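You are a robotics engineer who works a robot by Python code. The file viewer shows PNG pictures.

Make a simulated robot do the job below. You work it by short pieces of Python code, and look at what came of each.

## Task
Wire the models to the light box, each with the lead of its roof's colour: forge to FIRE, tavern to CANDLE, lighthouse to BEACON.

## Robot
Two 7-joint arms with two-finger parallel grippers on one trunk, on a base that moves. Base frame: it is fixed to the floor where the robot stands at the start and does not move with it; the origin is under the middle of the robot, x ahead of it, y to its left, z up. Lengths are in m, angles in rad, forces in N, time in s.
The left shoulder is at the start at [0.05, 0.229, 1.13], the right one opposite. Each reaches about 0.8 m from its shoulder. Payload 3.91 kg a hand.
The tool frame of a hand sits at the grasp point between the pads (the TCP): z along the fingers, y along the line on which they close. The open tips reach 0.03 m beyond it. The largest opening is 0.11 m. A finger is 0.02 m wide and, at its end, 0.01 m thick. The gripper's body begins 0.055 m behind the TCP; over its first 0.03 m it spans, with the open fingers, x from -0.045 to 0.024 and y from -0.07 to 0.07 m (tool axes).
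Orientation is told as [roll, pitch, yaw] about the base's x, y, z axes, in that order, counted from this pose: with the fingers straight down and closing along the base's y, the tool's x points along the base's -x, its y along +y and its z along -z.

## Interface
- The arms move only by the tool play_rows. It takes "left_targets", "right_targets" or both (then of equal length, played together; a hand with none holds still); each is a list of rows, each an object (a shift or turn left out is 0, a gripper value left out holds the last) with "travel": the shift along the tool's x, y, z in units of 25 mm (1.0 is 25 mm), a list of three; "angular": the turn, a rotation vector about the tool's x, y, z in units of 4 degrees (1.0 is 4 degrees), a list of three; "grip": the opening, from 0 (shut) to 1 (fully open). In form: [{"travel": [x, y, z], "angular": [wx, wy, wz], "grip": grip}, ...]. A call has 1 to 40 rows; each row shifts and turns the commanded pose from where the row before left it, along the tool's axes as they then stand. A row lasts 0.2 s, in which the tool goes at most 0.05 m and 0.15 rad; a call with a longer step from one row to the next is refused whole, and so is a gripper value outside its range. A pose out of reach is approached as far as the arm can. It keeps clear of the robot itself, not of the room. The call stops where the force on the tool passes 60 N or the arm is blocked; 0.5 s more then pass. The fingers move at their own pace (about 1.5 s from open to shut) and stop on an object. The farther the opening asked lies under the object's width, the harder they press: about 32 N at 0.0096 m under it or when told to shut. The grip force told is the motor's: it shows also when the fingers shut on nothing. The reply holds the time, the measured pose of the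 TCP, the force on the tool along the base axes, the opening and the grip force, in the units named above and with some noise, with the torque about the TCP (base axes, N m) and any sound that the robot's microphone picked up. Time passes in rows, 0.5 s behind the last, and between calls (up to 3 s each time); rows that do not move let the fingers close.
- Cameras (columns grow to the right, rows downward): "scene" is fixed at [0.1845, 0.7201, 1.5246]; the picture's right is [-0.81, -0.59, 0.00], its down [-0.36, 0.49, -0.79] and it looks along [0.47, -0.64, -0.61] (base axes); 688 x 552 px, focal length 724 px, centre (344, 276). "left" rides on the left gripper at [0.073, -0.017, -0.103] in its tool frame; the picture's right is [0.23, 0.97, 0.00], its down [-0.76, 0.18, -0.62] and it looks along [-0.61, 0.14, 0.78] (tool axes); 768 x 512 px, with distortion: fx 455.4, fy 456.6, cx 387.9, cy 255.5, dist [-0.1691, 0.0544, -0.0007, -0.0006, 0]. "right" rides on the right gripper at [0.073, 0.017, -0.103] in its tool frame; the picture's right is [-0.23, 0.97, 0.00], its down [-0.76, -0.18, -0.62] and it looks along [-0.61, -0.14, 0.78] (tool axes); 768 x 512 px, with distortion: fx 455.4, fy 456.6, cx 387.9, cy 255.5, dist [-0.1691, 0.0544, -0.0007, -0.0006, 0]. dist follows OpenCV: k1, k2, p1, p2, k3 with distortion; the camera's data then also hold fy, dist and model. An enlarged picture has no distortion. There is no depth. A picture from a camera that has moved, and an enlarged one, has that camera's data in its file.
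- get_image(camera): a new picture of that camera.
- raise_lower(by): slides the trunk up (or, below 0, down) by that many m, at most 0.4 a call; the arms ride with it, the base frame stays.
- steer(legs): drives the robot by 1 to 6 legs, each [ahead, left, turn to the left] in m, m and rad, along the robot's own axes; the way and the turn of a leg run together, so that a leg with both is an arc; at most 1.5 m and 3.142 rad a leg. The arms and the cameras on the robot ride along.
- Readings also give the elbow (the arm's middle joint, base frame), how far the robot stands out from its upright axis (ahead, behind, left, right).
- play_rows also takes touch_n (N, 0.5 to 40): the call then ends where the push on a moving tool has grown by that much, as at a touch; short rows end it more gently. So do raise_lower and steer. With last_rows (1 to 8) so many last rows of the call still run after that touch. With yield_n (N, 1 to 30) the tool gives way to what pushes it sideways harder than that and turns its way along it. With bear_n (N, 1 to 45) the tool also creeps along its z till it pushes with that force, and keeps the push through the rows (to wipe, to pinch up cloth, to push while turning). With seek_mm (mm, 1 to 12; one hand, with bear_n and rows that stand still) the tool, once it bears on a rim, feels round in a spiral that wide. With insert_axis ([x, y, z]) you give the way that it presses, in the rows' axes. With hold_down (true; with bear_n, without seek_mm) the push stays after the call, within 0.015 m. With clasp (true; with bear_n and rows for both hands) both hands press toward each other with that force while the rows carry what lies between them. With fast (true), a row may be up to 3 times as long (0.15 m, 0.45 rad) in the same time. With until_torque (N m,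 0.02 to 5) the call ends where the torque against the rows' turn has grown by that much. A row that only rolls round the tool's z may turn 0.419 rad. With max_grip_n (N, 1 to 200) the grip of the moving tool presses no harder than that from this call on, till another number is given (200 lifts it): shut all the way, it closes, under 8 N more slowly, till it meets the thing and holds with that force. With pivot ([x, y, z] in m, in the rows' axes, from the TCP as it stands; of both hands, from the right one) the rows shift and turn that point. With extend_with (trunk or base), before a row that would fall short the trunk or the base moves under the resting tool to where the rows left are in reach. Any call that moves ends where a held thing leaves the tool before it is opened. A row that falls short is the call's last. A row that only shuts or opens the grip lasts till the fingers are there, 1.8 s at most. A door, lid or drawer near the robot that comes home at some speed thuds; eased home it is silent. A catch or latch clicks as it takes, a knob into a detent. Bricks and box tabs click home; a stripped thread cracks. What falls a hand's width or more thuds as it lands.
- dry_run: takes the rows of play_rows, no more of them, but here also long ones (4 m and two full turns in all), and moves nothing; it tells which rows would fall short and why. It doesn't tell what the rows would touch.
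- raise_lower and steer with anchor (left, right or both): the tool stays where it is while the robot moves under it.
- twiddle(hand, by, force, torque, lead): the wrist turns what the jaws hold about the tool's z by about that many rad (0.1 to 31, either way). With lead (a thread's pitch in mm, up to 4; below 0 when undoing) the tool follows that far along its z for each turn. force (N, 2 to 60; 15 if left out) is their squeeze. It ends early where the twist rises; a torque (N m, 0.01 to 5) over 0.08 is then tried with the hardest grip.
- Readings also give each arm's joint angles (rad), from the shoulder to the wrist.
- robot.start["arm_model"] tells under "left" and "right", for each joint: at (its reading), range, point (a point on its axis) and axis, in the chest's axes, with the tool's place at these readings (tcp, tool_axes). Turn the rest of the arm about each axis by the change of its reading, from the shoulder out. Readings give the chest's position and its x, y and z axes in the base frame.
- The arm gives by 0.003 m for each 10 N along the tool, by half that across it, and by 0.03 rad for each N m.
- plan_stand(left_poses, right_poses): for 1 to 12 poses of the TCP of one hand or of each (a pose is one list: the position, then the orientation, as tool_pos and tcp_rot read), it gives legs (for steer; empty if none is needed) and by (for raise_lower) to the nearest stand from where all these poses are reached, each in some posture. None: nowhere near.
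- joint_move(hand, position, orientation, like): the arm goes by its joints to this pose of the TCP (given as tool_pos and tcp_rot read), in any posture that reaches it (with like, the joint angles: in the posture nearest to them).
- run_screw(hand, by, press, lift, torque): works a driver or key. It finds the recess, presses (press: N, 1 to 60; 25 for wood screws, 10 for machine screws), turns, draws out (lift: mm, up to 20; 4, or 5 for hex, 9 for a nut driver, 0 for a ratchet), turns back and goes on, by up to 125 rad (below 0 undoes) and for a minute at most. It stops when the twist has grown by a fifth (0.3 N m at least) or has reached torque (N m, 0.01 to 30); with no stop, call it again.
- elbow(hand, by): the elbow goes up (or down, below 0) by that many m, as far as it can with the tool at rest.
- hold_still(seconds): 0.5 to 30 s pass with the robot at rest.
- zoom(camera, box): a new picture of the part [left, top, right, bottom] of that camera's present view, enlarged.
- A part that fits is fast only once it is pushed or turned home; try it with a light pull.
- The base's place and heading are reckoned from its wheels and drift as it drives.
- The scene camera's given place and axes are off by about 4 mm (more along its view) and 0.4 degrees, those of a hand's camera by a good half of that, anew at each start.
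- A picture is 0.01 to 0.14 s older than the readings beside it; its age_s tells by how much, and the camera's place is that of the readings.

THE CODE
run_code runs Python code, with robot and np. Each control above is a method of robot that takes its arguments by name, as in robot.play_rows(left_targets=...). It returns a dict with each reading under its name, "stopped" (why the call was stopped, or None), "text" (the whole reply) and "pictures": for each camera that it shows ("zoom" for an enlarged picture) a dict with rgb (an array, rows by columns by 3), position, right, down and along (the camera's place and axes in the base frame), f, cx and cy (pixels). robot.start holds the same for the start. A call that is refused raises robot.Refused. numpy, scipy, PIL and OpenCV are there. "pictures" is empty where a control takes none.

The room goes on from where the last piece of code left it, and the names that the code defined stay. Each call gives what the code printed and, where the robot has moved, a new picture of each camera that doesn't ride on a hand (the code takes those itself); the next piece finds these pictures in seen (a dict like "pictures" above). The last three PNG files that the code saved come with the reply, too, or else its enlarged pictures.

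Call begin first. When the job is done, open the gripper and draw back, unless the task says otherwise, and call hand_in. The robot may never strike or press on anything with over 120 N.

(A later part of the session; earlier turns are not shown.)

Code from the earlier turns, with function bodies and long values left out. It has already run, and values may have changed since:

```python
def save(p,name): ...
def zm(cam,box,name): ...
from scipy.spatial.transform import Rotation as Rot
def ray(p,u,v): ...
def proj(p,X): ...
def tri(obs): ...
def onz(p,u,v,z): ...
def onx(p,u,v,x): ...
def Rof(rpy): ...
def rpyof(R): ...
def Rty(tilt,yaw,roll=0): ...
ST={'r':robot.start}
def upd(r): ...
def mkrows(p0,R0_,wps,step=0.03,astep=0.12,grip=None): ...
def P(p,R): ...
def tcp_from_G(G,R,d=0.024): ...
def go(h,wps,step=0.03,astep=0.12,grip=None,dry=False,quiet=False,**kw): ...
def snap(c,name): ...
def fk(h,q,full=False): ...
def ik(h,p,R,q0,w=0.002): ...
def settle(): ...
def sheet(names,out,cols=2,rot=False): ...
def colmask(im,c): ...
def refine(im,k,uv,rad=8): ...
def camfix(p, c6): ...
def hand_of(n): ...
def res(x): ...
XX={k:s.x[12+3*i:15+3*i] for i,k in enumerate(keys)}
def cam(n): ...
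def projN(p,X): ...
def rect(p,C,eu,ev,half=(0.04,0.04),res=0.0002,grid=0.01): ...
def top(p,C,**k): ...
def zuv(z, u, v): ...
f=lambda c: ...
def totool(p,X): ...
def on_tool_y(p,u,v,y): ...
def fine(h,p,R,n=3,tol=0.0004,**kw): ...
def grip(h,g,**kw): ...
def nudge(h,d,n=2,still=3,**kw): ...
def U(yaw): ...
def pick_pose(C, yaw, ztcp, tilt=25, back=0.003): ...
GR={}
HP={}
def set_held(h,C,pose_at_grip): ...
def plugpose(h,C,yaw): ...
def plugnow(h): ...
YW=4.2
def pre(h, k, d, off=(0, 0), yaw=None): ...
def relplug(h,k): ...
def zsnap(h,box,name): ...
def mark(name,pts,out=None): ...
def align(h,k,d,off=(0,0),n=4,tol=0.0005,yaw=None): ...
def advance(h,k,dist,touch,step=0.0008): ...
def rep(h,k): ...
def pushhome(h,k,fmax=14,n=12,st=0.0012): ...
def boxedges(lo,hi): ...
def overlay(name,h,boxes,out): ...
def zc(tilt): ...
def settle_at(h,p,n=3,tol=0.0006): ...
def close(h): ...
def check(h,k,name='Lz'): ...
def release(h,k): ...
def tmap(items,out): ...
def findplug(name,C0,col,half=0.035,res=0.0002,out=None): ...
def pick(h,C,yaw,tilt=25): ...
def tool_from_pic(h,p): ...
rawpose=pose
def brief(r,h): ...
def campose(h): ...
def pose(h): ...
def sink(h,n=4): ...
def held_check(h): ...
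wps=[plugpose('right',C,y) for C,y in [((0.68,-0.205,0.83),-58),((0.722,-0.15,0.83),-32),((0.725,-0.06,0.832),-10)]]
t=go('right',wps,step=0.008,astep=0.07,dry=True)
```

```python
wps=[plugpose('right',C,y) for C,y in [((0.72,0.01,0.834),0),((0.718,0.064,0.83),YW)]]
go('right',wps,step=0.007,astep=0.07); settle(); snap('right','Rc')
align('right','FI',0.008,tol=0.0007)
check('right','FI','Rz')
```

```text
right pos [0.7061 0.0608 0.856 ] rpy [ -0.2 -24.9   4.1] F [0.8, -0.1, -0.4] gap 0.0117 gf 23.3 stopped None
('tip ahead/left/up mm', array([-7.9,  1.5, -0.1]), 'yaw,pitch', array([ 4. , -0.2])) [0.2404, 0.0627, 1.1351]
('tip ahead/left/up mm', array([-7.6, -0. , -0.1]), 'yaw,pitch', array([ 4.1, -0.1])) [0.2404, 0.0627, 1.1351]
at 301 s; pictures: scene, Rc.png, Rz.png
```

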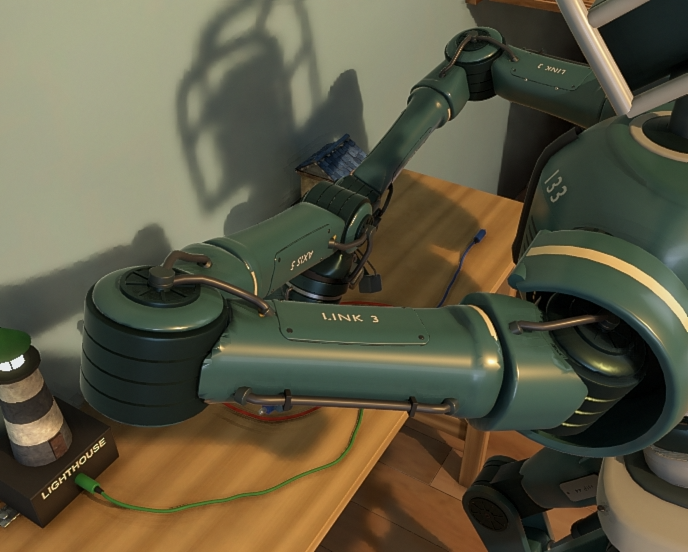

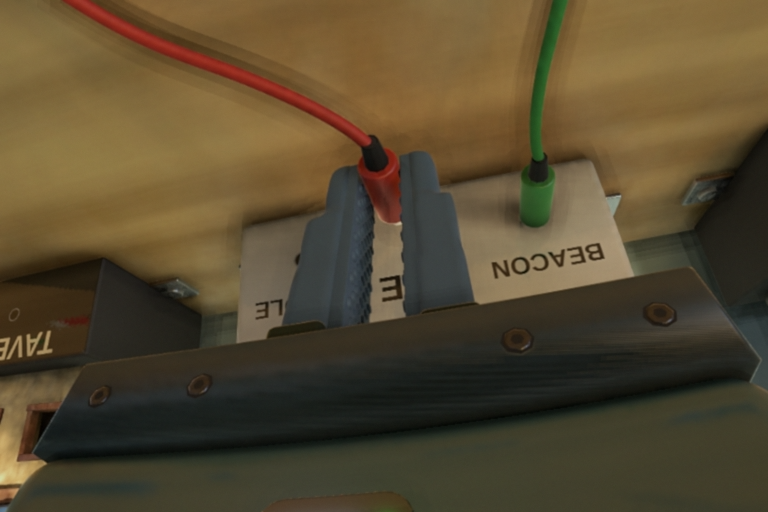

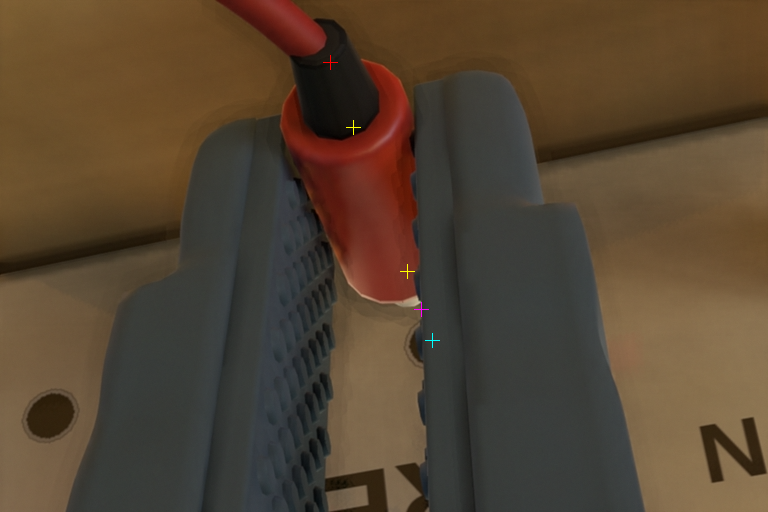

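```python
r=nudge('right',U(YW+90)*0.0004+U(YW)*0.002+[0,0,0.0005]);rep('right','FI')
r=advance('right','FI',0.012,4)
d=relplug('right','FI')[1]
if d[0]>1.2: pushhome('right','FI',n=16,fmax=15)
check('right','FI','Rz')
```

```text
[-6.5  0.2 -0.1] [ 3.9 -0.2] F [ 0.1  0.1 -0.2] T [0.01, 0.03, -0.04] None []
('tip ahead/left/up mm', array([3.9, 0.1, 0.5]), 'yaw,pitch', array([ 4.1, -0.3])) F ahead/left/up [-1.7  0.6  0.2] None
[5.4 1.  0.8] [ 4.1 -0.5] F [-3.7  0.7  0.1] T [0.0, 0.09, 0.03] None []
[5.4 1.  0.8] [ 4.1 -0.5] F [-3.9  0.4  0.4] T [-0.01, 0.09, 0.04] None []
[ 5.7 -0.3  0.5] [ 4.  -0.5] F [-6.1  0.6 -0.4] T [-0.02, 0.14, 0.01] None []
[6.8 0.4 1.3] [ 4.1 -0.5] F [-7.9  1.2  1.4] T [0.01, 0.12, 0.03] None []
[6.8 0.4 1.3] [ 4.1 -0.5] F [-8.2  1.2  2.3] T [0.03, 0.08, 0.03] None []
[7.1 0.3 1.3] [ 4.1 -0.5] F [-8.9  0.2  1.3] T [-0.01, 0.11, 0.01] None []
[8.7 1.1 1.4] [ 4.1 -0.6] F [-7.  -0.7  0.2] T [-0.03, 0.19, 0.04] None []
[9.4 0.3 1.6] [ 4.1 -0.5] F [-7.3  0.2  0.4] T [0.0, 0.14, 0.03] None []
[11.8  0.1  1.8] [ 4.  -0.5] F [-7.8 -0.4  0.2] T [-0.02, 0.14, -0.02] None ['heard: snap']
[11.5 -0.1  1.1] [ 4.1 -0.7] F [-8.8  0.1  0.7] T [-0.05, 0.18, 0.02] None []
[11.4 -0.1  1. ] [ 4.  -0.8] F [-11.   -0.2   1.7] T [-0.05, 0.19, -0.02] None []
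[11.   0.5  0.8] [ 4.2 -0.8] F [-11.5  -0.5   0.9] T [0.0, 0.2, 0.04] None []
[11.   0.6  0.8] [ 4.1 -0.9] F [-13.1  -0.4   0.9] T [-0.05, 0.25, -0.04] None []
[11.4  0.1  1.4] [ 4.1 -1.2] F [-17.2  -2.    3.2] T [-0.09, 0.32, -0.01] None []
at 321 s; pictures: scene, Rz.png
```

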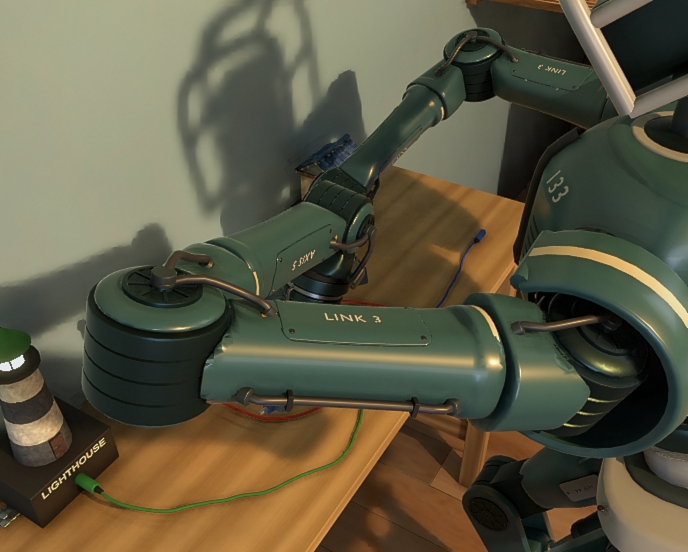

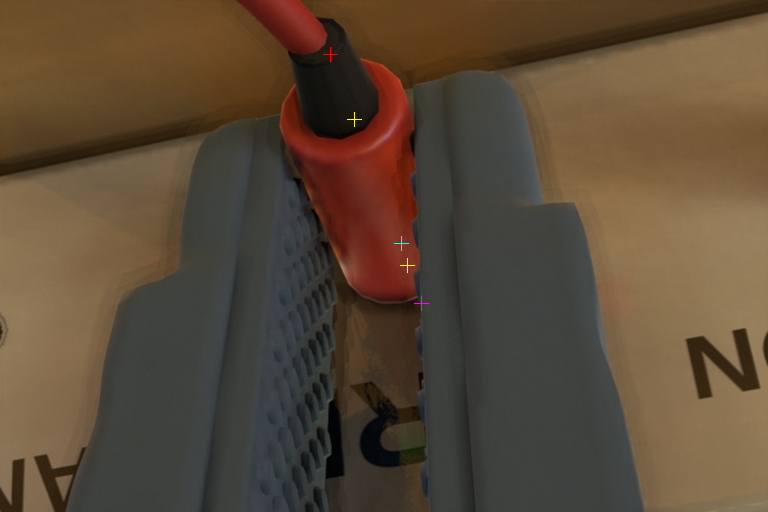

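```python
release('right','FI')
p,R=pose('right')
go('right',[(p+[-0.02,-0.05,0.05],R)])
go('right',[((0.60,-0.10,1.05),Rty(-15,10))],grip=1.0);settle();snap('right','Ra')
go('right',[((0.56,-0.16,1.05),Rty(-5,25))]);settle();snap('right','Rb')
tmap(['Ra','Rb'],'s2.png')
```

```text
[11.4  0.   1.4] [ 4.2 -1.1] F [-12.3   0.1  -0.4] T [-0.07, 0.29, 0.0] None []
[11.4  0.3  1.4] [ 4.2 -0.8] F [-8.7  0.7 -1.1] T [0.01, 0.23, 0.01] None []
[11.7  0.9  0.9] [ 4.  -0.6] F [-7.3 -0.7  0.6] T [-0.06, 0.17, -0.03] None []
[11.4  0.3  0.9] [ 4.1 -0.4] F [-3.1  0.6 -2. ] T [-0.02, 0.07, 0.05] None []
right pos [0.7415 0.0657 0.8511] rpy [ -0.3 -24.9   4.1] F [0.7, 0.8, -0.3] gap 0.0258 gf 0.1 stopped None
right pos [0.7213 0.0646 0.8859] rpy [ -0.2 -25.    4.1] F [0.5, 0.2, 0.5] gap 0.0258 gf 0.1 stopped None
right pos [0.6995 0.0151 0.9353] rpy [ -0.1 -25.1   4.2] F [-1.0, -0.2, -0.1] gap 0.0258 gf 0.1 stopped None
right pos [ 0.6003 -0.1008  1.0511] rpy [ 0.5 15.2 10.2] F [0.8, 0.1, -0.7] gap 0.11 gf 0.0 stopped None
right pos [ 0.5606 -0.1609  1.0494] rpy [-0.2  4.6 24.7] F [0.2, 1.0, -0.8] gap 0.11 gf 0.2 stopped None
at 334 s; pictures: scene, Ra.png, Rb.png, s2.png
```

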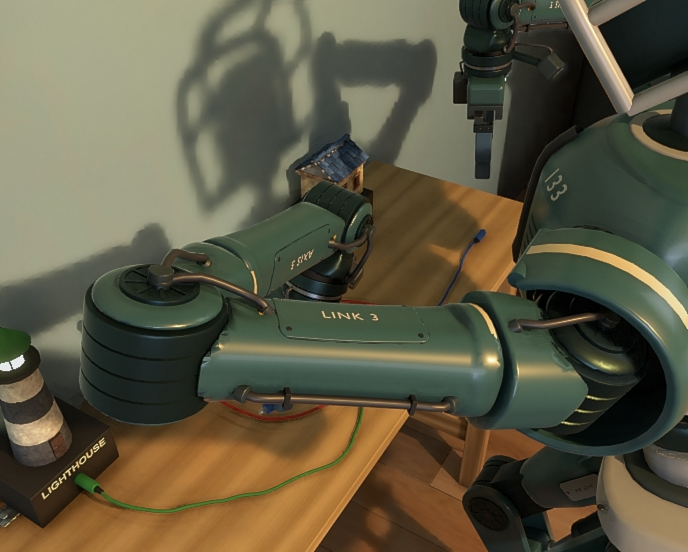

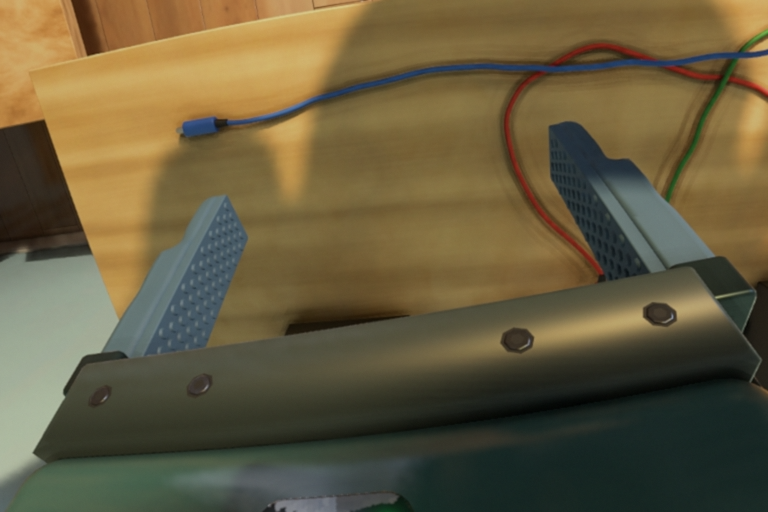

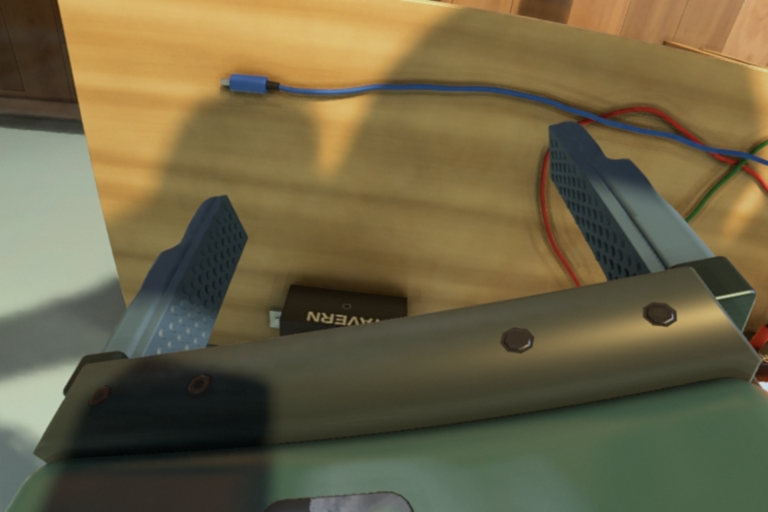

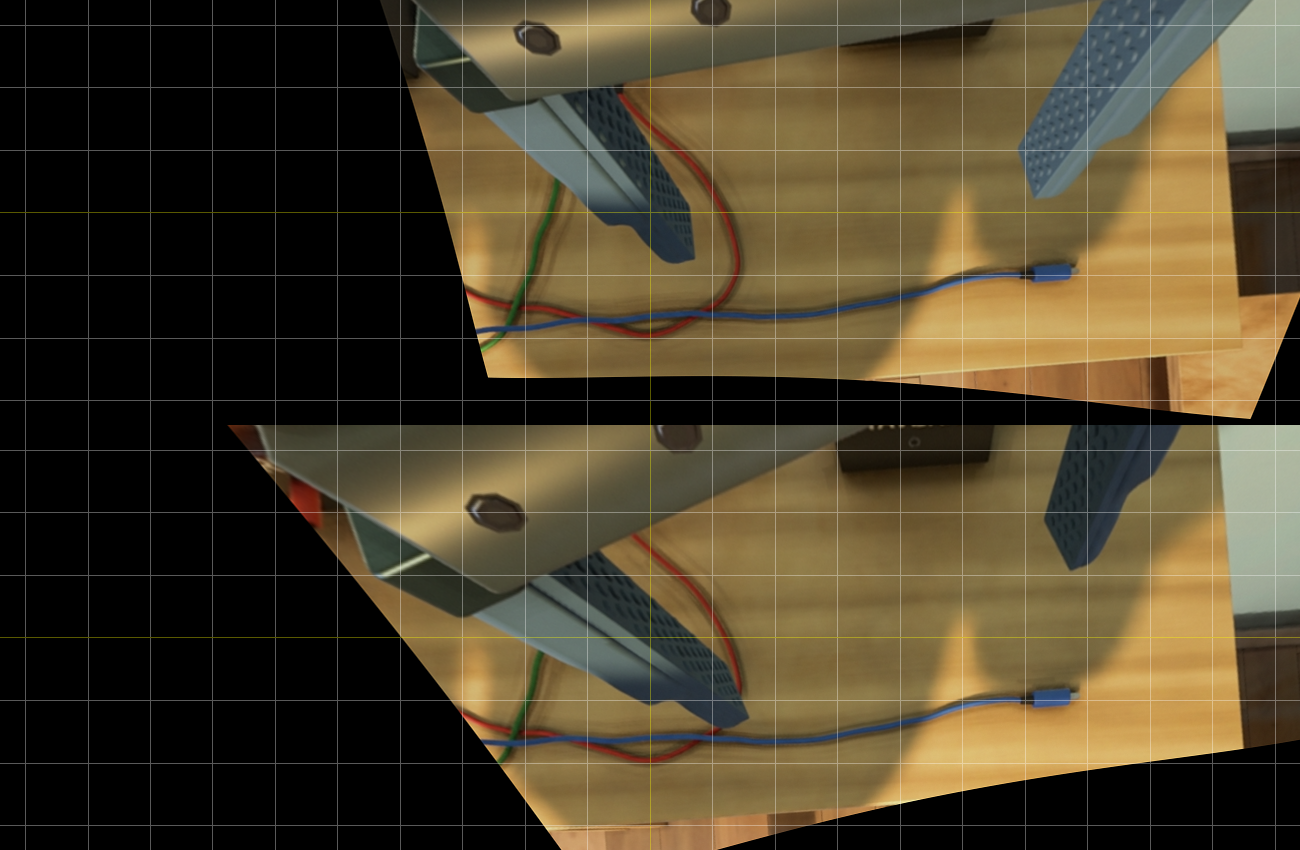

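```python
C1,y1=findplug('Ra',(0.592,-0.272),'b');C2,y2=findplug('Rb',(0.592,-0.272),'b')
Cq=(C1+C2)/2;yq=np.mean([y if y<0 else y-180 for y in (y1,y2)])
p,R=pick_pose(Cq,yq,zc(25)+0.035,tilt=25,back=0.002)
wps=[(p+[0.0,0,0.08],R),(p,R)]
t=go('right',wps,dry=True)
if 'every row' in t:
    go('right',wps,grip=0.27);settle();snap('right','Rp');print(ST['r']['right_joint angles'],ST['r']['right_elbow'])
    findplug('Rp',Cq,'b',out='s1.png');print(Cq)
```

```text
plug [ 0.5919 -0.2702  0.8057] yaw 94.3 -85.7 size 0.0298 0.0121
plug [ 0.5913 -0.2704  0.8057] yaw 94.6 -85.4 size 0.0298 0.0126
every row is in reach
right pos [ 0.5915 -0.2562  0.8649] rpy [  0.1 -25.2 -85.5] F [-0.2, 0.5, -0.7] gap 0.0291 gf 0.1 stopped None
[1.616, 1.216, -1.977, 2.285, -2.002, 1.681, -0.452] [0.4571, -0.433, 1.1261]
plug [ 0.5925 -0.2728  0.8057] yaw 94.4 -85.6 size 0.0316 0.0122
[ 0.5916 -0.2703  0.8057]
at 339 s; pictures: scene, Rp.png, s1.png
```

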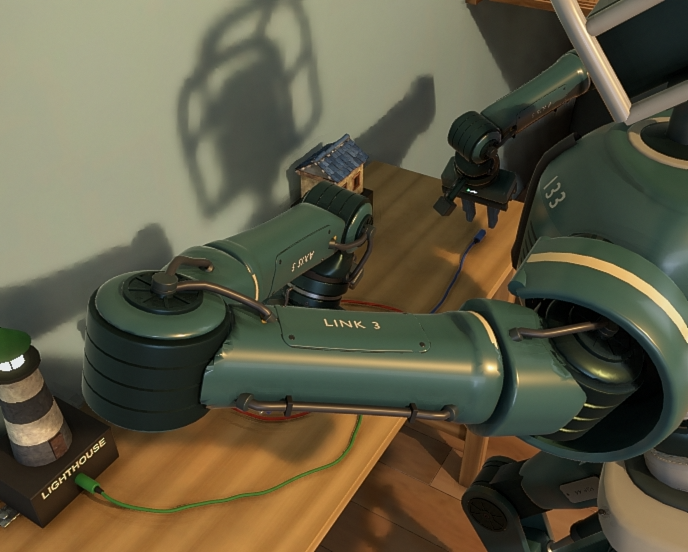

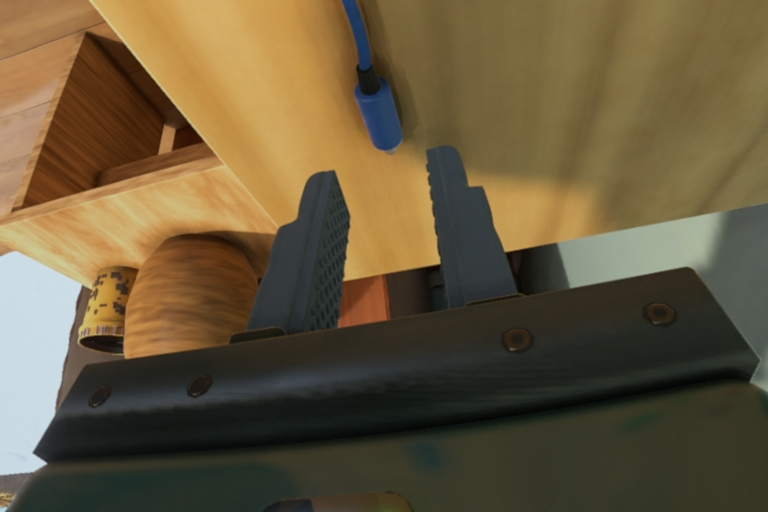

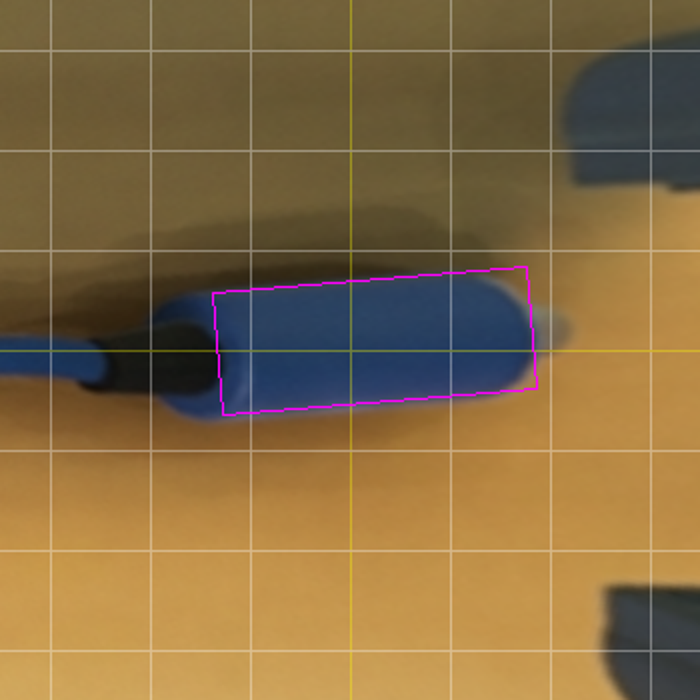

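```python
Cq=np.array([0.5921,-0.2698,0.8057])
ok=pick('right',Cq,-85.6)
print(ST['r']['chest position'],plugnow('left'))
if ok and abs(pose('right')[0][0]-0.5911)<0.002:
    if ST['r']['right_wrist_force'][2]<1.2: sink('right',3)
    close('right');set_held('right',Cq,GR['right'])
    r=nudge('right',(0,-0.002,0.024),n=4);brief(r,'right')
    held_check('right')
```

```text
right pos [ 0.5901 -0.2578  0.8365] rpy [ -0.1 -24.8 -85.4] F [0.1, -0.2, -0.1] gap 0.0291 gf 0.1 stopped None
right pos [ 0.5915 -0.257   0.8323] rpy [ -0.1 -24.7 -85.3] F [0.1, -0.3, 0.2] gap 0.0291 gf 0.1 stopped None
aim [ 0.5911 -0.2571  0.8315]
right pos [ 0.592  -0.2567  0.8315] rpy [ -0.1 -24.9 -85.3] F [-0.5, 0.1, 2.4] gap 0.0291 gf 0.1 stopped None
[0.24, 0.0634, 1.128] (array([0.5533, 0.3251, 0.9339]), array([0.1732, 0.9849, 0.0018]))
right pos [ 0.5917 -0.2553  0.8315] rpy [ -0.  -25.2 -85.5] F [-1.1, -0.5, 3.4] gap 0.0116 gf 22.2 stopped None
{'c': array([-0.0021,  0.    ,  0.0295]), 'a': array([-0.905 ,  0.    ,  0.4254]), 'tilt': np.float64(25.176435357032272)}
right pos [ 0.5909 -0.2585  0.8531] rpy [ -0.1 -25.1 -85.3] F [-0.1, 0.5, -0.1] gap 0.0116 gf 22.2 stopped None
at 349 s; pictures: scene, Rp.png, s1.png, Rz.png
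```

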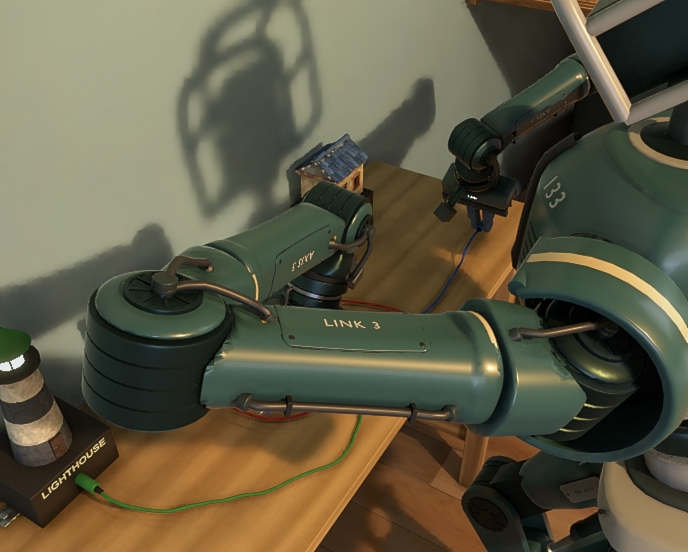

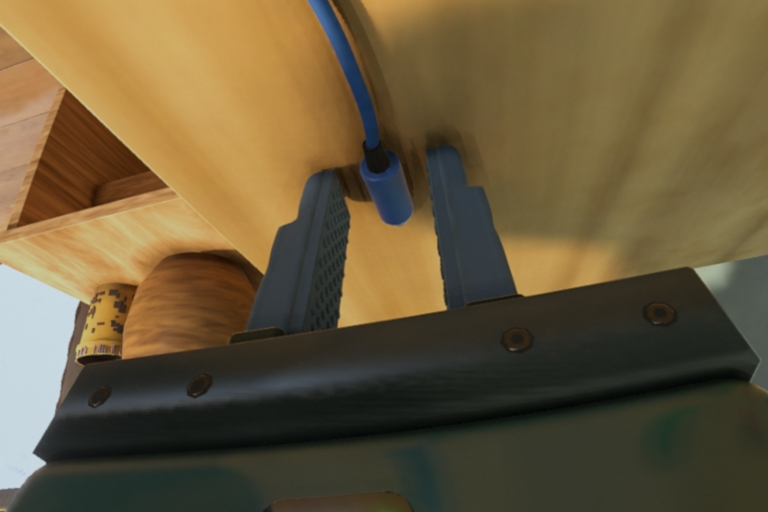

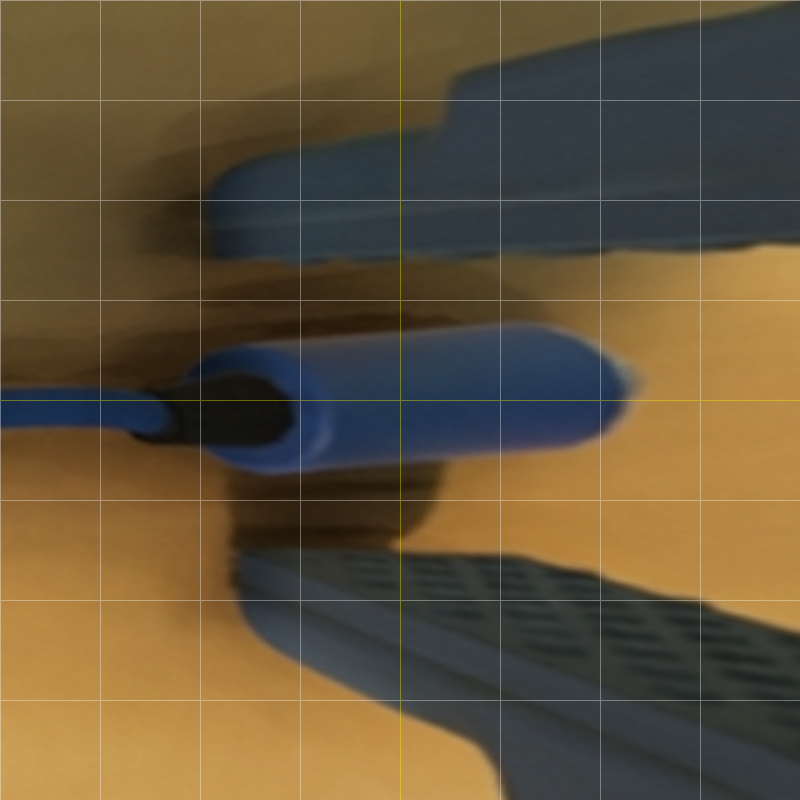

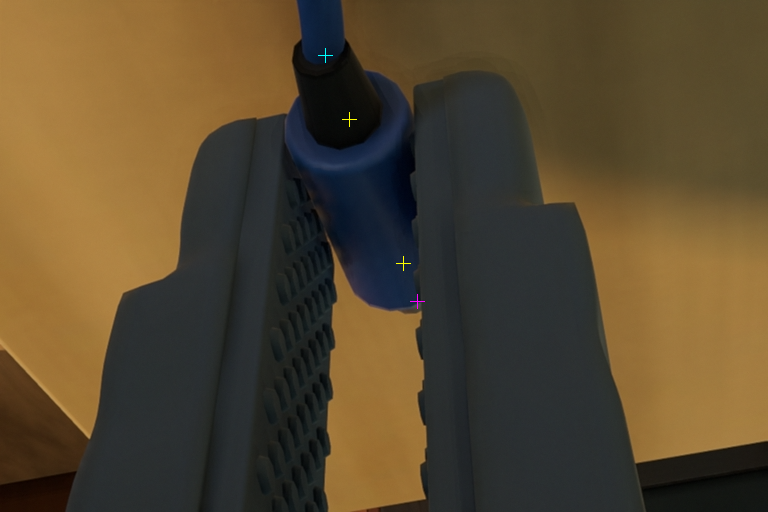

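```python
def rows_n(p,R,wps,ns):
    rows=[]
    for (p1,R1),n in zip(wps,ns):
        rv=Rot.from_matrix(R.T@R1).as_rotvec();dp=(np.array(p1)-p)/n;dR=Rot.from_rotvec(rv/n).as_matrix()
        for i in range(n):
            rows.append({'travel':(R.T@dp/0.025).tolist(),'angular':(rv/n/np.radians(4)).tolist()});R=R@dR
        p,R=np.array(p1),R1
    return rows
HP['right']['c']=np.array([-0.0015,0,0.028])
wl=[plugpose('left',C,y) for C,y in [((0.63,0.26,0.90),62),((0.685,0.15,0.885),35),((0.705,0.06,0.868),12),((0.718,0.013,0.852),YW)]]
wr=[plugpose('right',C,y) for C,y in [((0.60,-0.295,0.832),-84),((0.645,-0.36,0.832),-70),((0.70,-0.385,0.832),-55),((0.735,-0.385,0.832),-45)]]
ns=[10,13,10,7]
rl=rows_n(*pose('left'),wl,ns);rr_=rows_n(*pose('right'),wr,ns)
t=robot.dry_run(left_targets=rl,right_targets=rr_)['text'];print(t)
if 'every row' in t:
    r=upd(robot.play_rows(left_targets=rl,right_targets=rr_));r=settle();brief(r,'left');brief(r,'right')
    print(r['left_joint angles'],r['left_elbow'],r['right_elbow'])
    snap('left','Lc');snap('right','Rc');print(relplug('left','CA'))
```

```text
every row is in reach
left pos [0.7059 0.0127 0.8796] rpy [ -0.  -25.1   3.9] F [0.4, -0.1, 0.2] gap 0.0118 gf 24.3 stopped None
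right pos [ 0.7256 -0.3752  0.8565] rpy [  0.  -24.7 -45.4] F [-0.2, 0.8, -0.3] gap 0.0116 gf 22.5 stopped None
[1.662, -0.052, -1.923, 1.548, -1.929, 1.243, -1.435] [0.5802, 0.2853, 1.1552] [0.4194, -0.4551, 1.1274]
('tip ahead/left/up mm', array([-26.5,   1. ,  30.4]), 'yaw,pitch', array([3.9, 0.2]))
at 357 s; pictures: scene, Lc.png, Rc.png
```

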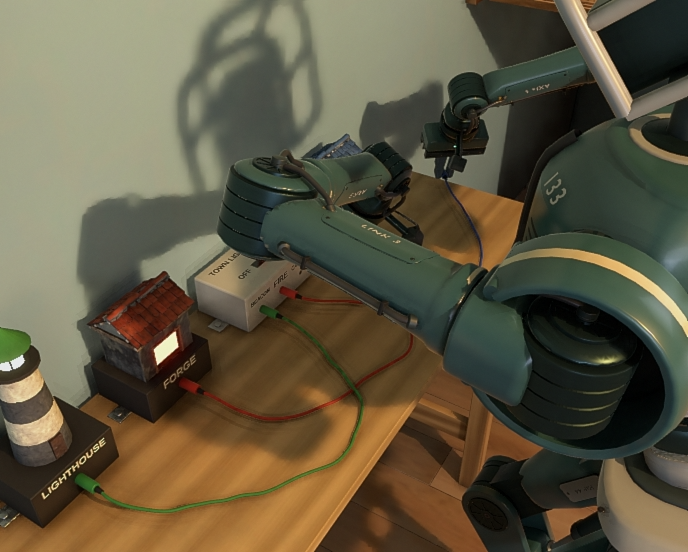

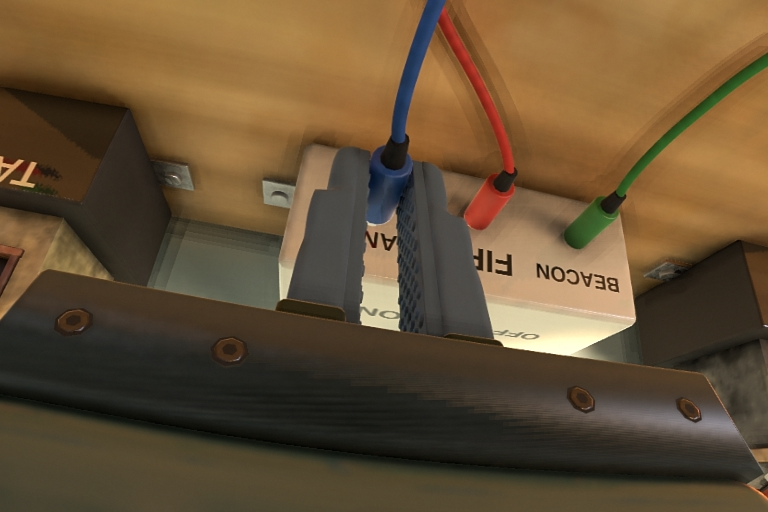

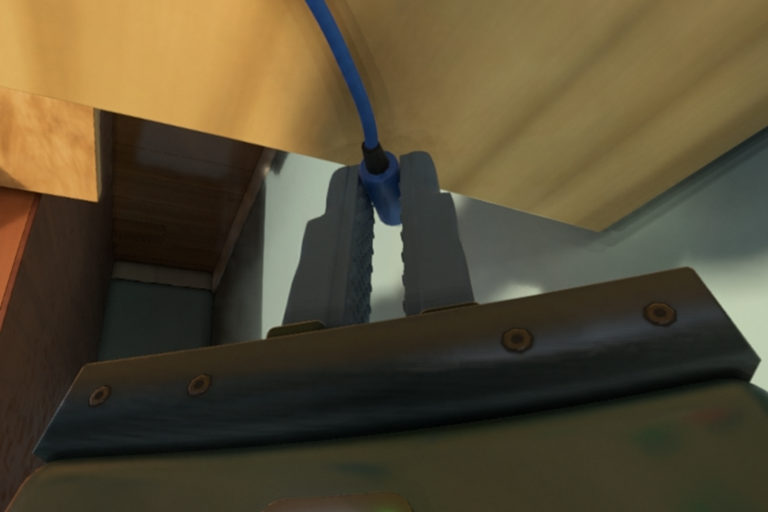

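```python
go('left',[pre('left','CA',0.014,off=(0,0.003))],step=0.006)
align('left','CA',0.008,tol=0.0007)
def check2(h,k):
    n=h[0].upper()+'z';zsnap(h,[290,130,490,290],n)
    t,R=campose(h);C=t+R@HP[h]['c'];a=R@HP[h]['a']
    d=(XX[k]-C)@U(YW)/(a@U(YW))
    mark(n,[(XX[k],(0,255,255)),(C+a*d,(0,255,0)),(C+a*0.023,(255,0,255)),(C+a*0.014,(255,255,0)),(C-a*0.014,(255,255,0))])
    print('socket px',proj(cam(n),XX[k]),'axis hits face at px',proj(cam(n),C+a*d),'tip gap',d-0.023)
check2('left','CA')
```

```text
left pos [0.7187 0.0112 0.8511] rpy [  0.  -25.    4.3] F [0.4, 0.3, -0.2] gap 0.0118 gf 24.1 stopped None
('tip ahead/left/up mm', array([-7.6, -0.8,  0.1]), 'yaw,pitch', array([4.3, 0.1])) [0.2406, 0.0643, 1.1329]
('tip ahead/left/up mm', array([-8.8,  0.6, -1.2]), 'yaw,pitch', array([4.3, 0.2])) [0.2406, 0.0643, 1.1329]
('tip ahead/left/up mm', array([-7.8,  0. ,  1.5]), 'yaw,pitch', array([4.3, 0.2])) [0.2406, 0.0643, 1.1329]
('tip ahead/left/up mm', array([-7.3,  0.2,  0.5]), 'yaw,pitch', array([4.3, 0.2])) [0.2406, 0.0643, 1.1329]
socket px [304.955  326.0624] axis hits face at px [313.5614 331.5192] tip gap 0.007641167342190652
at 363 s; pictures: scene, Lz.png
```

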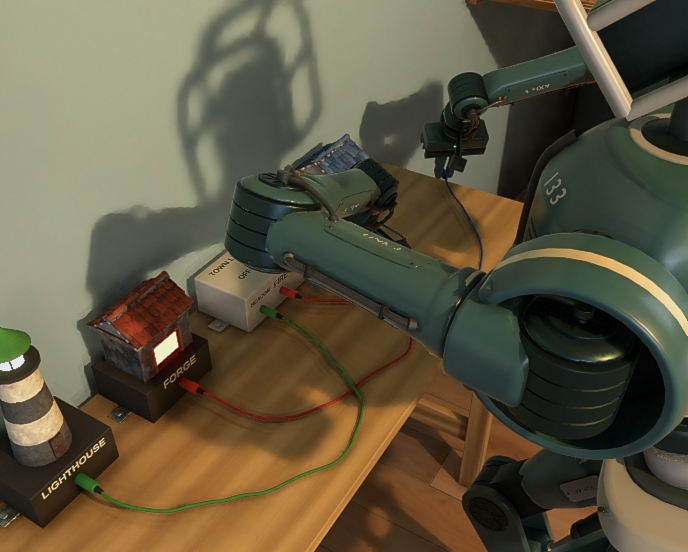

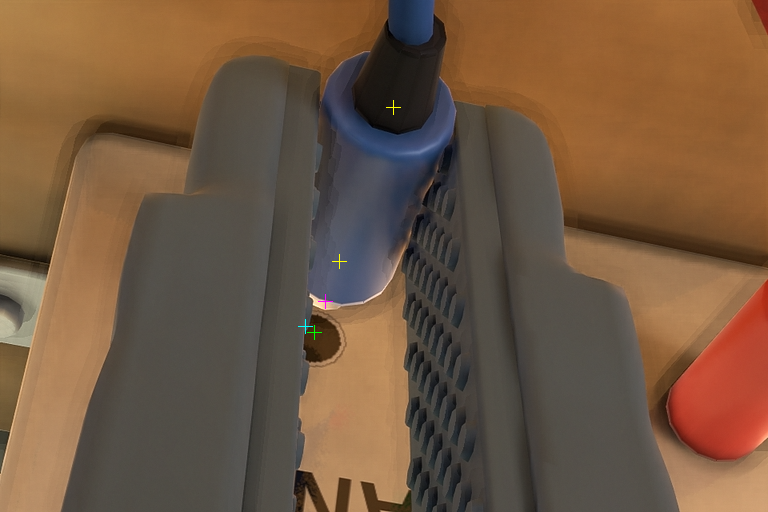

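```python
r=nudge('left',U(YW+90)*0.0005+U(YW)*0.002+[0,0,0.0005]);rep('left','CA')
r=advance('left','CA',0.012,4)
d=relplug('left','CA')[1]
if d[0]>1.0: pushhome('left','CA',n=16,fmax=15)
check2('left','CA')
```

```text
[-5.9  1.4  0.7] [4.4 0. ] F [-0.4  0.3  0.6] T [0.01, -0.03, 0.02] None []
('tip ahead/left/up mm', array([3.3, 0.3, 1.4]), 'yaw,pitch', array([4.3, 0.2])) F ahead/left/up [-0.4 -0.5 -0.1] stopped in row 15 (left hand): the force on the tool changed by as much as was asked; the commanded pose now lies on the row's line, as far along as the tool got
[3.3 0.4 1.4] [4.2 0.3] F [-2.3 -0.9  1.9] T [-0.04, 0.0, -0.03] None []
[3.4 0.4 1.4] [4.3 0.2] F [-4.5  0.4  1.4] T [-0.03, 0.01, 0.02] None []
[3.4 1.  1.6] [4.3 0.1] F [-4.9  1.3  3.1] T [0.02, 0.05, 0.01] None []
[3.8 1.  1.5] [ 4.3 -0. ] F [-5.3 -0.6  2.5] T [0.03, 0.06, -0.03] None []
[5.4 0.9 2.2] [ 4.4 -0.2] F [-7.4  0.3  2.4] T [0.02, 0.1, 0.01] None []
[5.8 0.9 2.1] [ 4.4 -0.2] F [-9.1  1.   2.7] T [0.0, 0.12, 0.04] None []
[8.4 0.1 0.8] [ 4.3 -0.3] F [-6.8  0.2  2.9] T [-0.02, 0.11, -0.01] None []
[10.   1.   1.4] [ 4.3 -0.1] F [-6.7 -0.   3. ] T [-0.01, 0.09, -0.02] None ['heard: snap']
[10.4  0.9  0.7] [ 4.3 -0.3] F [-8.5  0.6  2.9] T [0.01, 0.14, 0.04] None []
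[10.2  0.2  1.3] [ 4.3 -0.5] F [-12.1   2.2   3.3] T [0.01, 0.19, 0.04] None []
[10.3  0.2  1.3] [ 4.4 -0.4] F [-12.2   3.    4.6] T [0.04, 0.15, 0.06] None []
[10.2  0.3  1.3] [ 4.3 -0.6] F [-14.    1.3   3.6] T [0.03, 0.21, 0.05] None []
[10.  -0.1  1.2] [ 4.3 -0.7] F [-17.2   2.5   4.2] T [0.05, 0.29, 0.09] None []
socket px [342.5504 244.7027] axis hits face at px [340.0649 256.9257] tip gap -0.009833298500889941
at 382 s; pictures: scene, Lz.png
```

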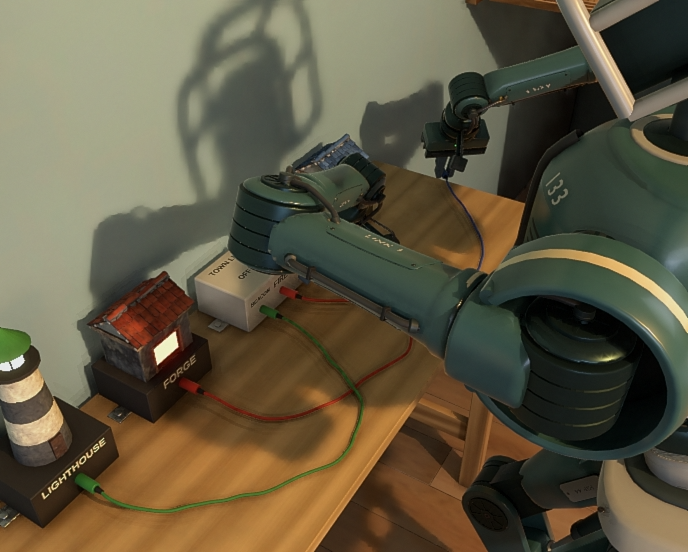

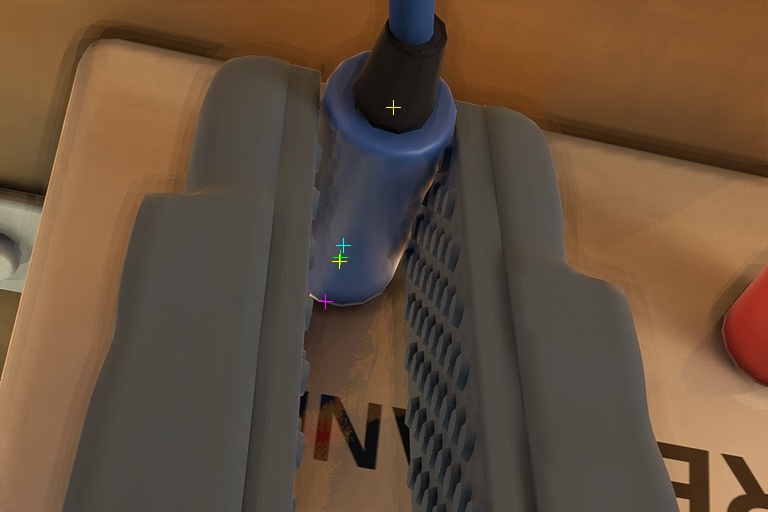

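```python
release('left','CA')
p,R=pose('left')
go('left',[(p+[-0.04,0.02,0.06],R)])
go('left',[((0.56,0.14,1.05),Rty(-12,5))],grip=1.0);settle();snap('left','La')
wps=[plugpose('right',C,y) for C,y in [((0.742,-0.32,0.832),-28),((0.738,-0.24,0.832),-8),((0.733,-0.165,0.83),YW)]]
t=go('right',wps,step=0.008,astep=0.07,dry=True)
if 'every row' in t:
    go('right',wps,step=0.008,astep=0.07); settle(); snap('right','Rc');snap('left','Lb')
    print(relplug('right','TA'),ST['r']['right_joint angles'],ST['r']['right_elbow'])
```

```text
[10.1 -0.1  1.3] [ 4.3 -0.5] F [-12.1   2.1   3.8] T [0.0, 0.19, 0.04] None []
[10.1  0.6  0.6] [ 4.3 -0.4] F [-7.4  0.8  1.4] T [0.02, 0.15, 0.01] None []
[10.2 -0.2  0.8] [ 4.2 -0.2] F [-4.1 -0.8  0.2] T [-0.03, 0.14, -0.03] None []
[9.8 0.6 1.1] [ 4.2 -0.1] F [-1.  -1.4  0.2] T [-0.05, 0.12, -0.1] None []
left pos [0.7438 0.0161 0.8507] rpy [ -0.1 -24.7   4.4] F [0.4, -0.8, 0.9] gap 0.0259 gf 0.0 stopped None
left pos [0.7221 0.0148 0.8846] rpy [ -0.2 -24.8   4.3] F [0.2, 0.8, -0.2] gap 0.0259 gf 0.1 stopped None
left pos [0.684  0.034  0.9453] rpy [ -0.2 -24.9   4.4] F [0.0, 0.6, -0.3] gap 0.0259 gf 0.0 stopped None
left pos [0.5597 0.1382 1.0507] rpy [ 0.1 12.   4.8] F [0.0, 0.2, 0.0] gap 0.1098 gf 0.0 stopped None
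every row is in reach
right pos [ 0.721  -0.1651  0.8555] rpy [  0.  -25.4   4.1] F [0.8, -0.1, 0.3] gap 0.0116 gf 22.7 stopped None
('tip ahead/left/up mm', array([-23.7,   0.5,   7.2]), 'yaw,pitch', array([4.1, 0.2])) [1.555, 1.096, -1.92, 2.07, -2.19, 1.052, -1.95] [0.4902, -0.4157, 1.1242]
at 400 s; pictures: scene, La.png, Rc.png, Lb.png
```

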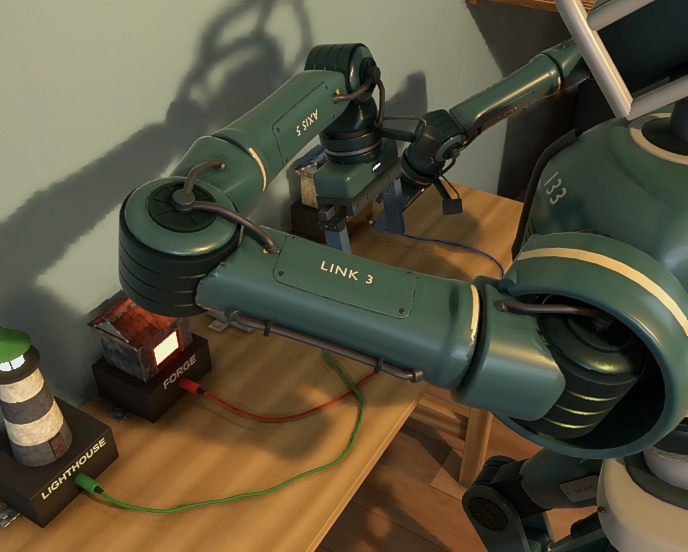

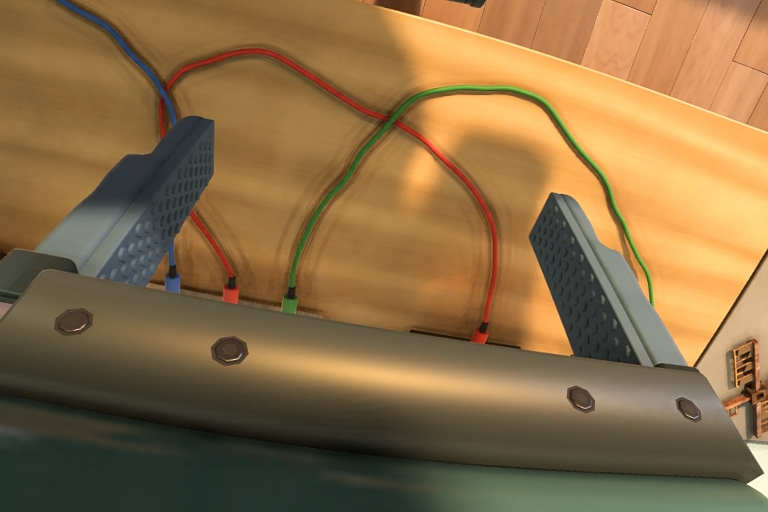

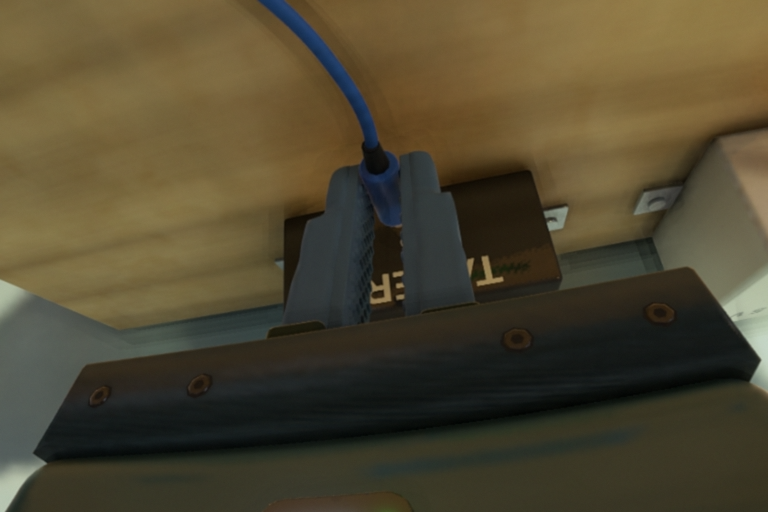

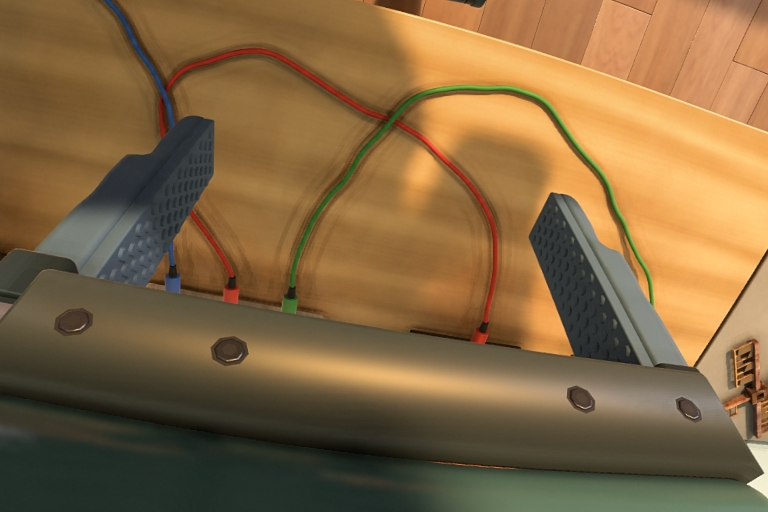

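```python
align('right','TA',0.008,tol=0.0007)
check2('right','TA')
```

```text
('tip ahead/left/up mm', array([-9.4, -0.3,  0.4]), 'yaw,pitch', array([4.2, 0.2])) [0.24, 0.0638, 1.1327]
socket px [431.1844 333.1502] axis hits face at px [429.5537 339.7864] tip gap 0.009507742796202291
at 401 s; pictures: scene, Rz.png
```

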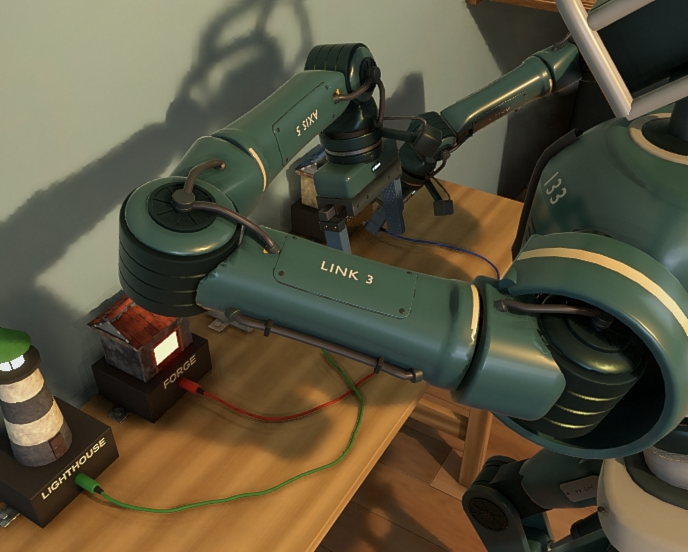

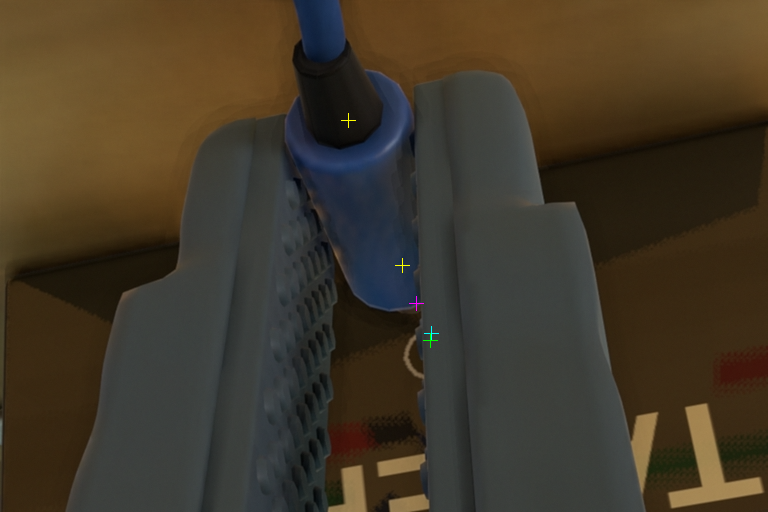

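```python
r=nudge('right',U(YW)*0.004+[0,0,0.0013]);rep('right','TA')
check2('right','TA');print(rawpose('right')[0],campose('right')[0])
```

```text
[-5.3 -0.8  0.9] [4.2 0.3] F [-0.  -0.4  1. ] T [0.01, -0.01, -0.01] None []
socket px [431.7318 318.9618] axis hits face at px [424.3837 325.9516] tip gap 0.005793888277457405
[ 0.7397 -0.1649  0.8494] [ 0.7389 -0.1655  0.849 ]
at 402 s; pictures: scene, Rz.png
```

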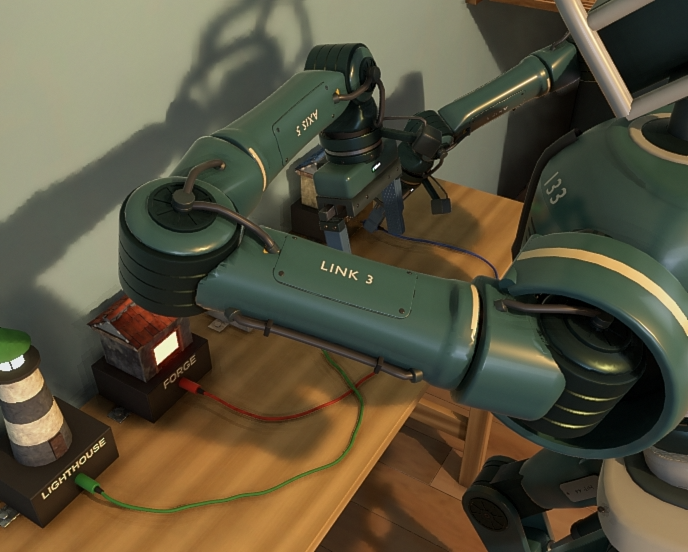

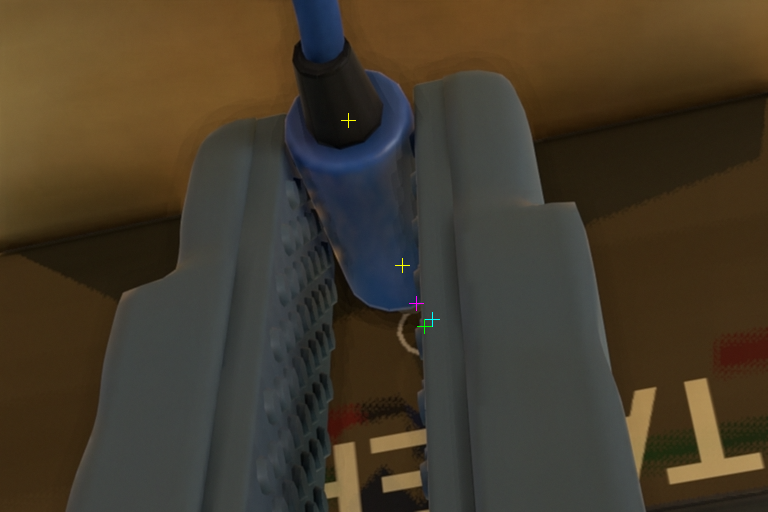

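```python
r=advance('right','TA',0.011,4)
d=relplug('right','TA')[1]
if d[0]>1.0: pushhome('right','TA',n=16,fmax=15)
check2('right','TA')
```

```text
('tip ahead/left/up mm', array([ 3.2, -0.2,  1.4]), 'yaw,pitch', array([4.1, 0.2])) F ahead/left/up [-0.3  0.1  0.1] stopped in row 14 (right hand): the force on the tool changed by as much as was asked; the commanded pose now lies on the row's line, as far along as the tool got
[ 3.4 -0.2  1.3] [4.2 0.2] F [-2.   1.1  2.5] T [0.02, -0.03, 0.04] None []
[ 4.2 -0.4  1.7] [4.3 0.1] F [-5.1  2.9  2. ] T [0.01, 0.03, 0.06] None []
[ 5.2 -0.1  1.8] [ 4.2 -0. ] F [-3.4  3.   0.9] T [0.06, 0.04, 0.08] None []
[ 4.9 -0.2  2. ] [4.2 0. ] F [-4.3  1.2  0.9] T [0.01, 0.09, 0.05] None []
[4.7 0.  1.9] [4.2 0.1] F [-5.7  0.9  3.3] T [0.06, 0.07, 0.04] None []
[ 6.1 -0.2  1.1] [ 4.1 -0.1] F [-8.4  0.5  3.9] T [0.04, 0.09, 0.04] None []
[ 8.7 -0.3  2.3] [4.3 0.1] F [-7.4  1.5  3.1] T [0.04, 0.1, 0.07] None []
[9.3 0.4 1.2] [4.4 0. ] F [-6.1  3.7  1.9] T [0.03, 0.07, 0.11] None ['heard: snap']
[ 9.8 -0.2  2.1] [ 4.4 -0.1] F [-8.6  1.5  3.9] T [0.04, 0.11, 0.09] None []
[ 9.6 -0.5  2.2] [ 4.2 -0.2] F [-10.6   0.6   3.9] T [0.04, 0.16, 0.01] None []
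[ 9.6 -0.5  2.2] [ 4.3 -0.3] F [-11.9   1.9   2.8] T [0.0, 0.19, 0.02] None []
[ 9.7 -0.6  2. ] [ 4.2 -0.5] F [-13.2   0.9   4.6] T [-0.01, 0.17, 0.01] None []
[ 9.8 -0.6  1.9] [ 4.2 -0.5] F [-16.9   0.    6.9] T [0.0, 0.22, 0.02] None []
socket px [400.2047 249.7582] axis hits face at px [400.418  261.8207] tip gap -0.009816935437407194
at 420 s; pictures: scene, Rz.png
```

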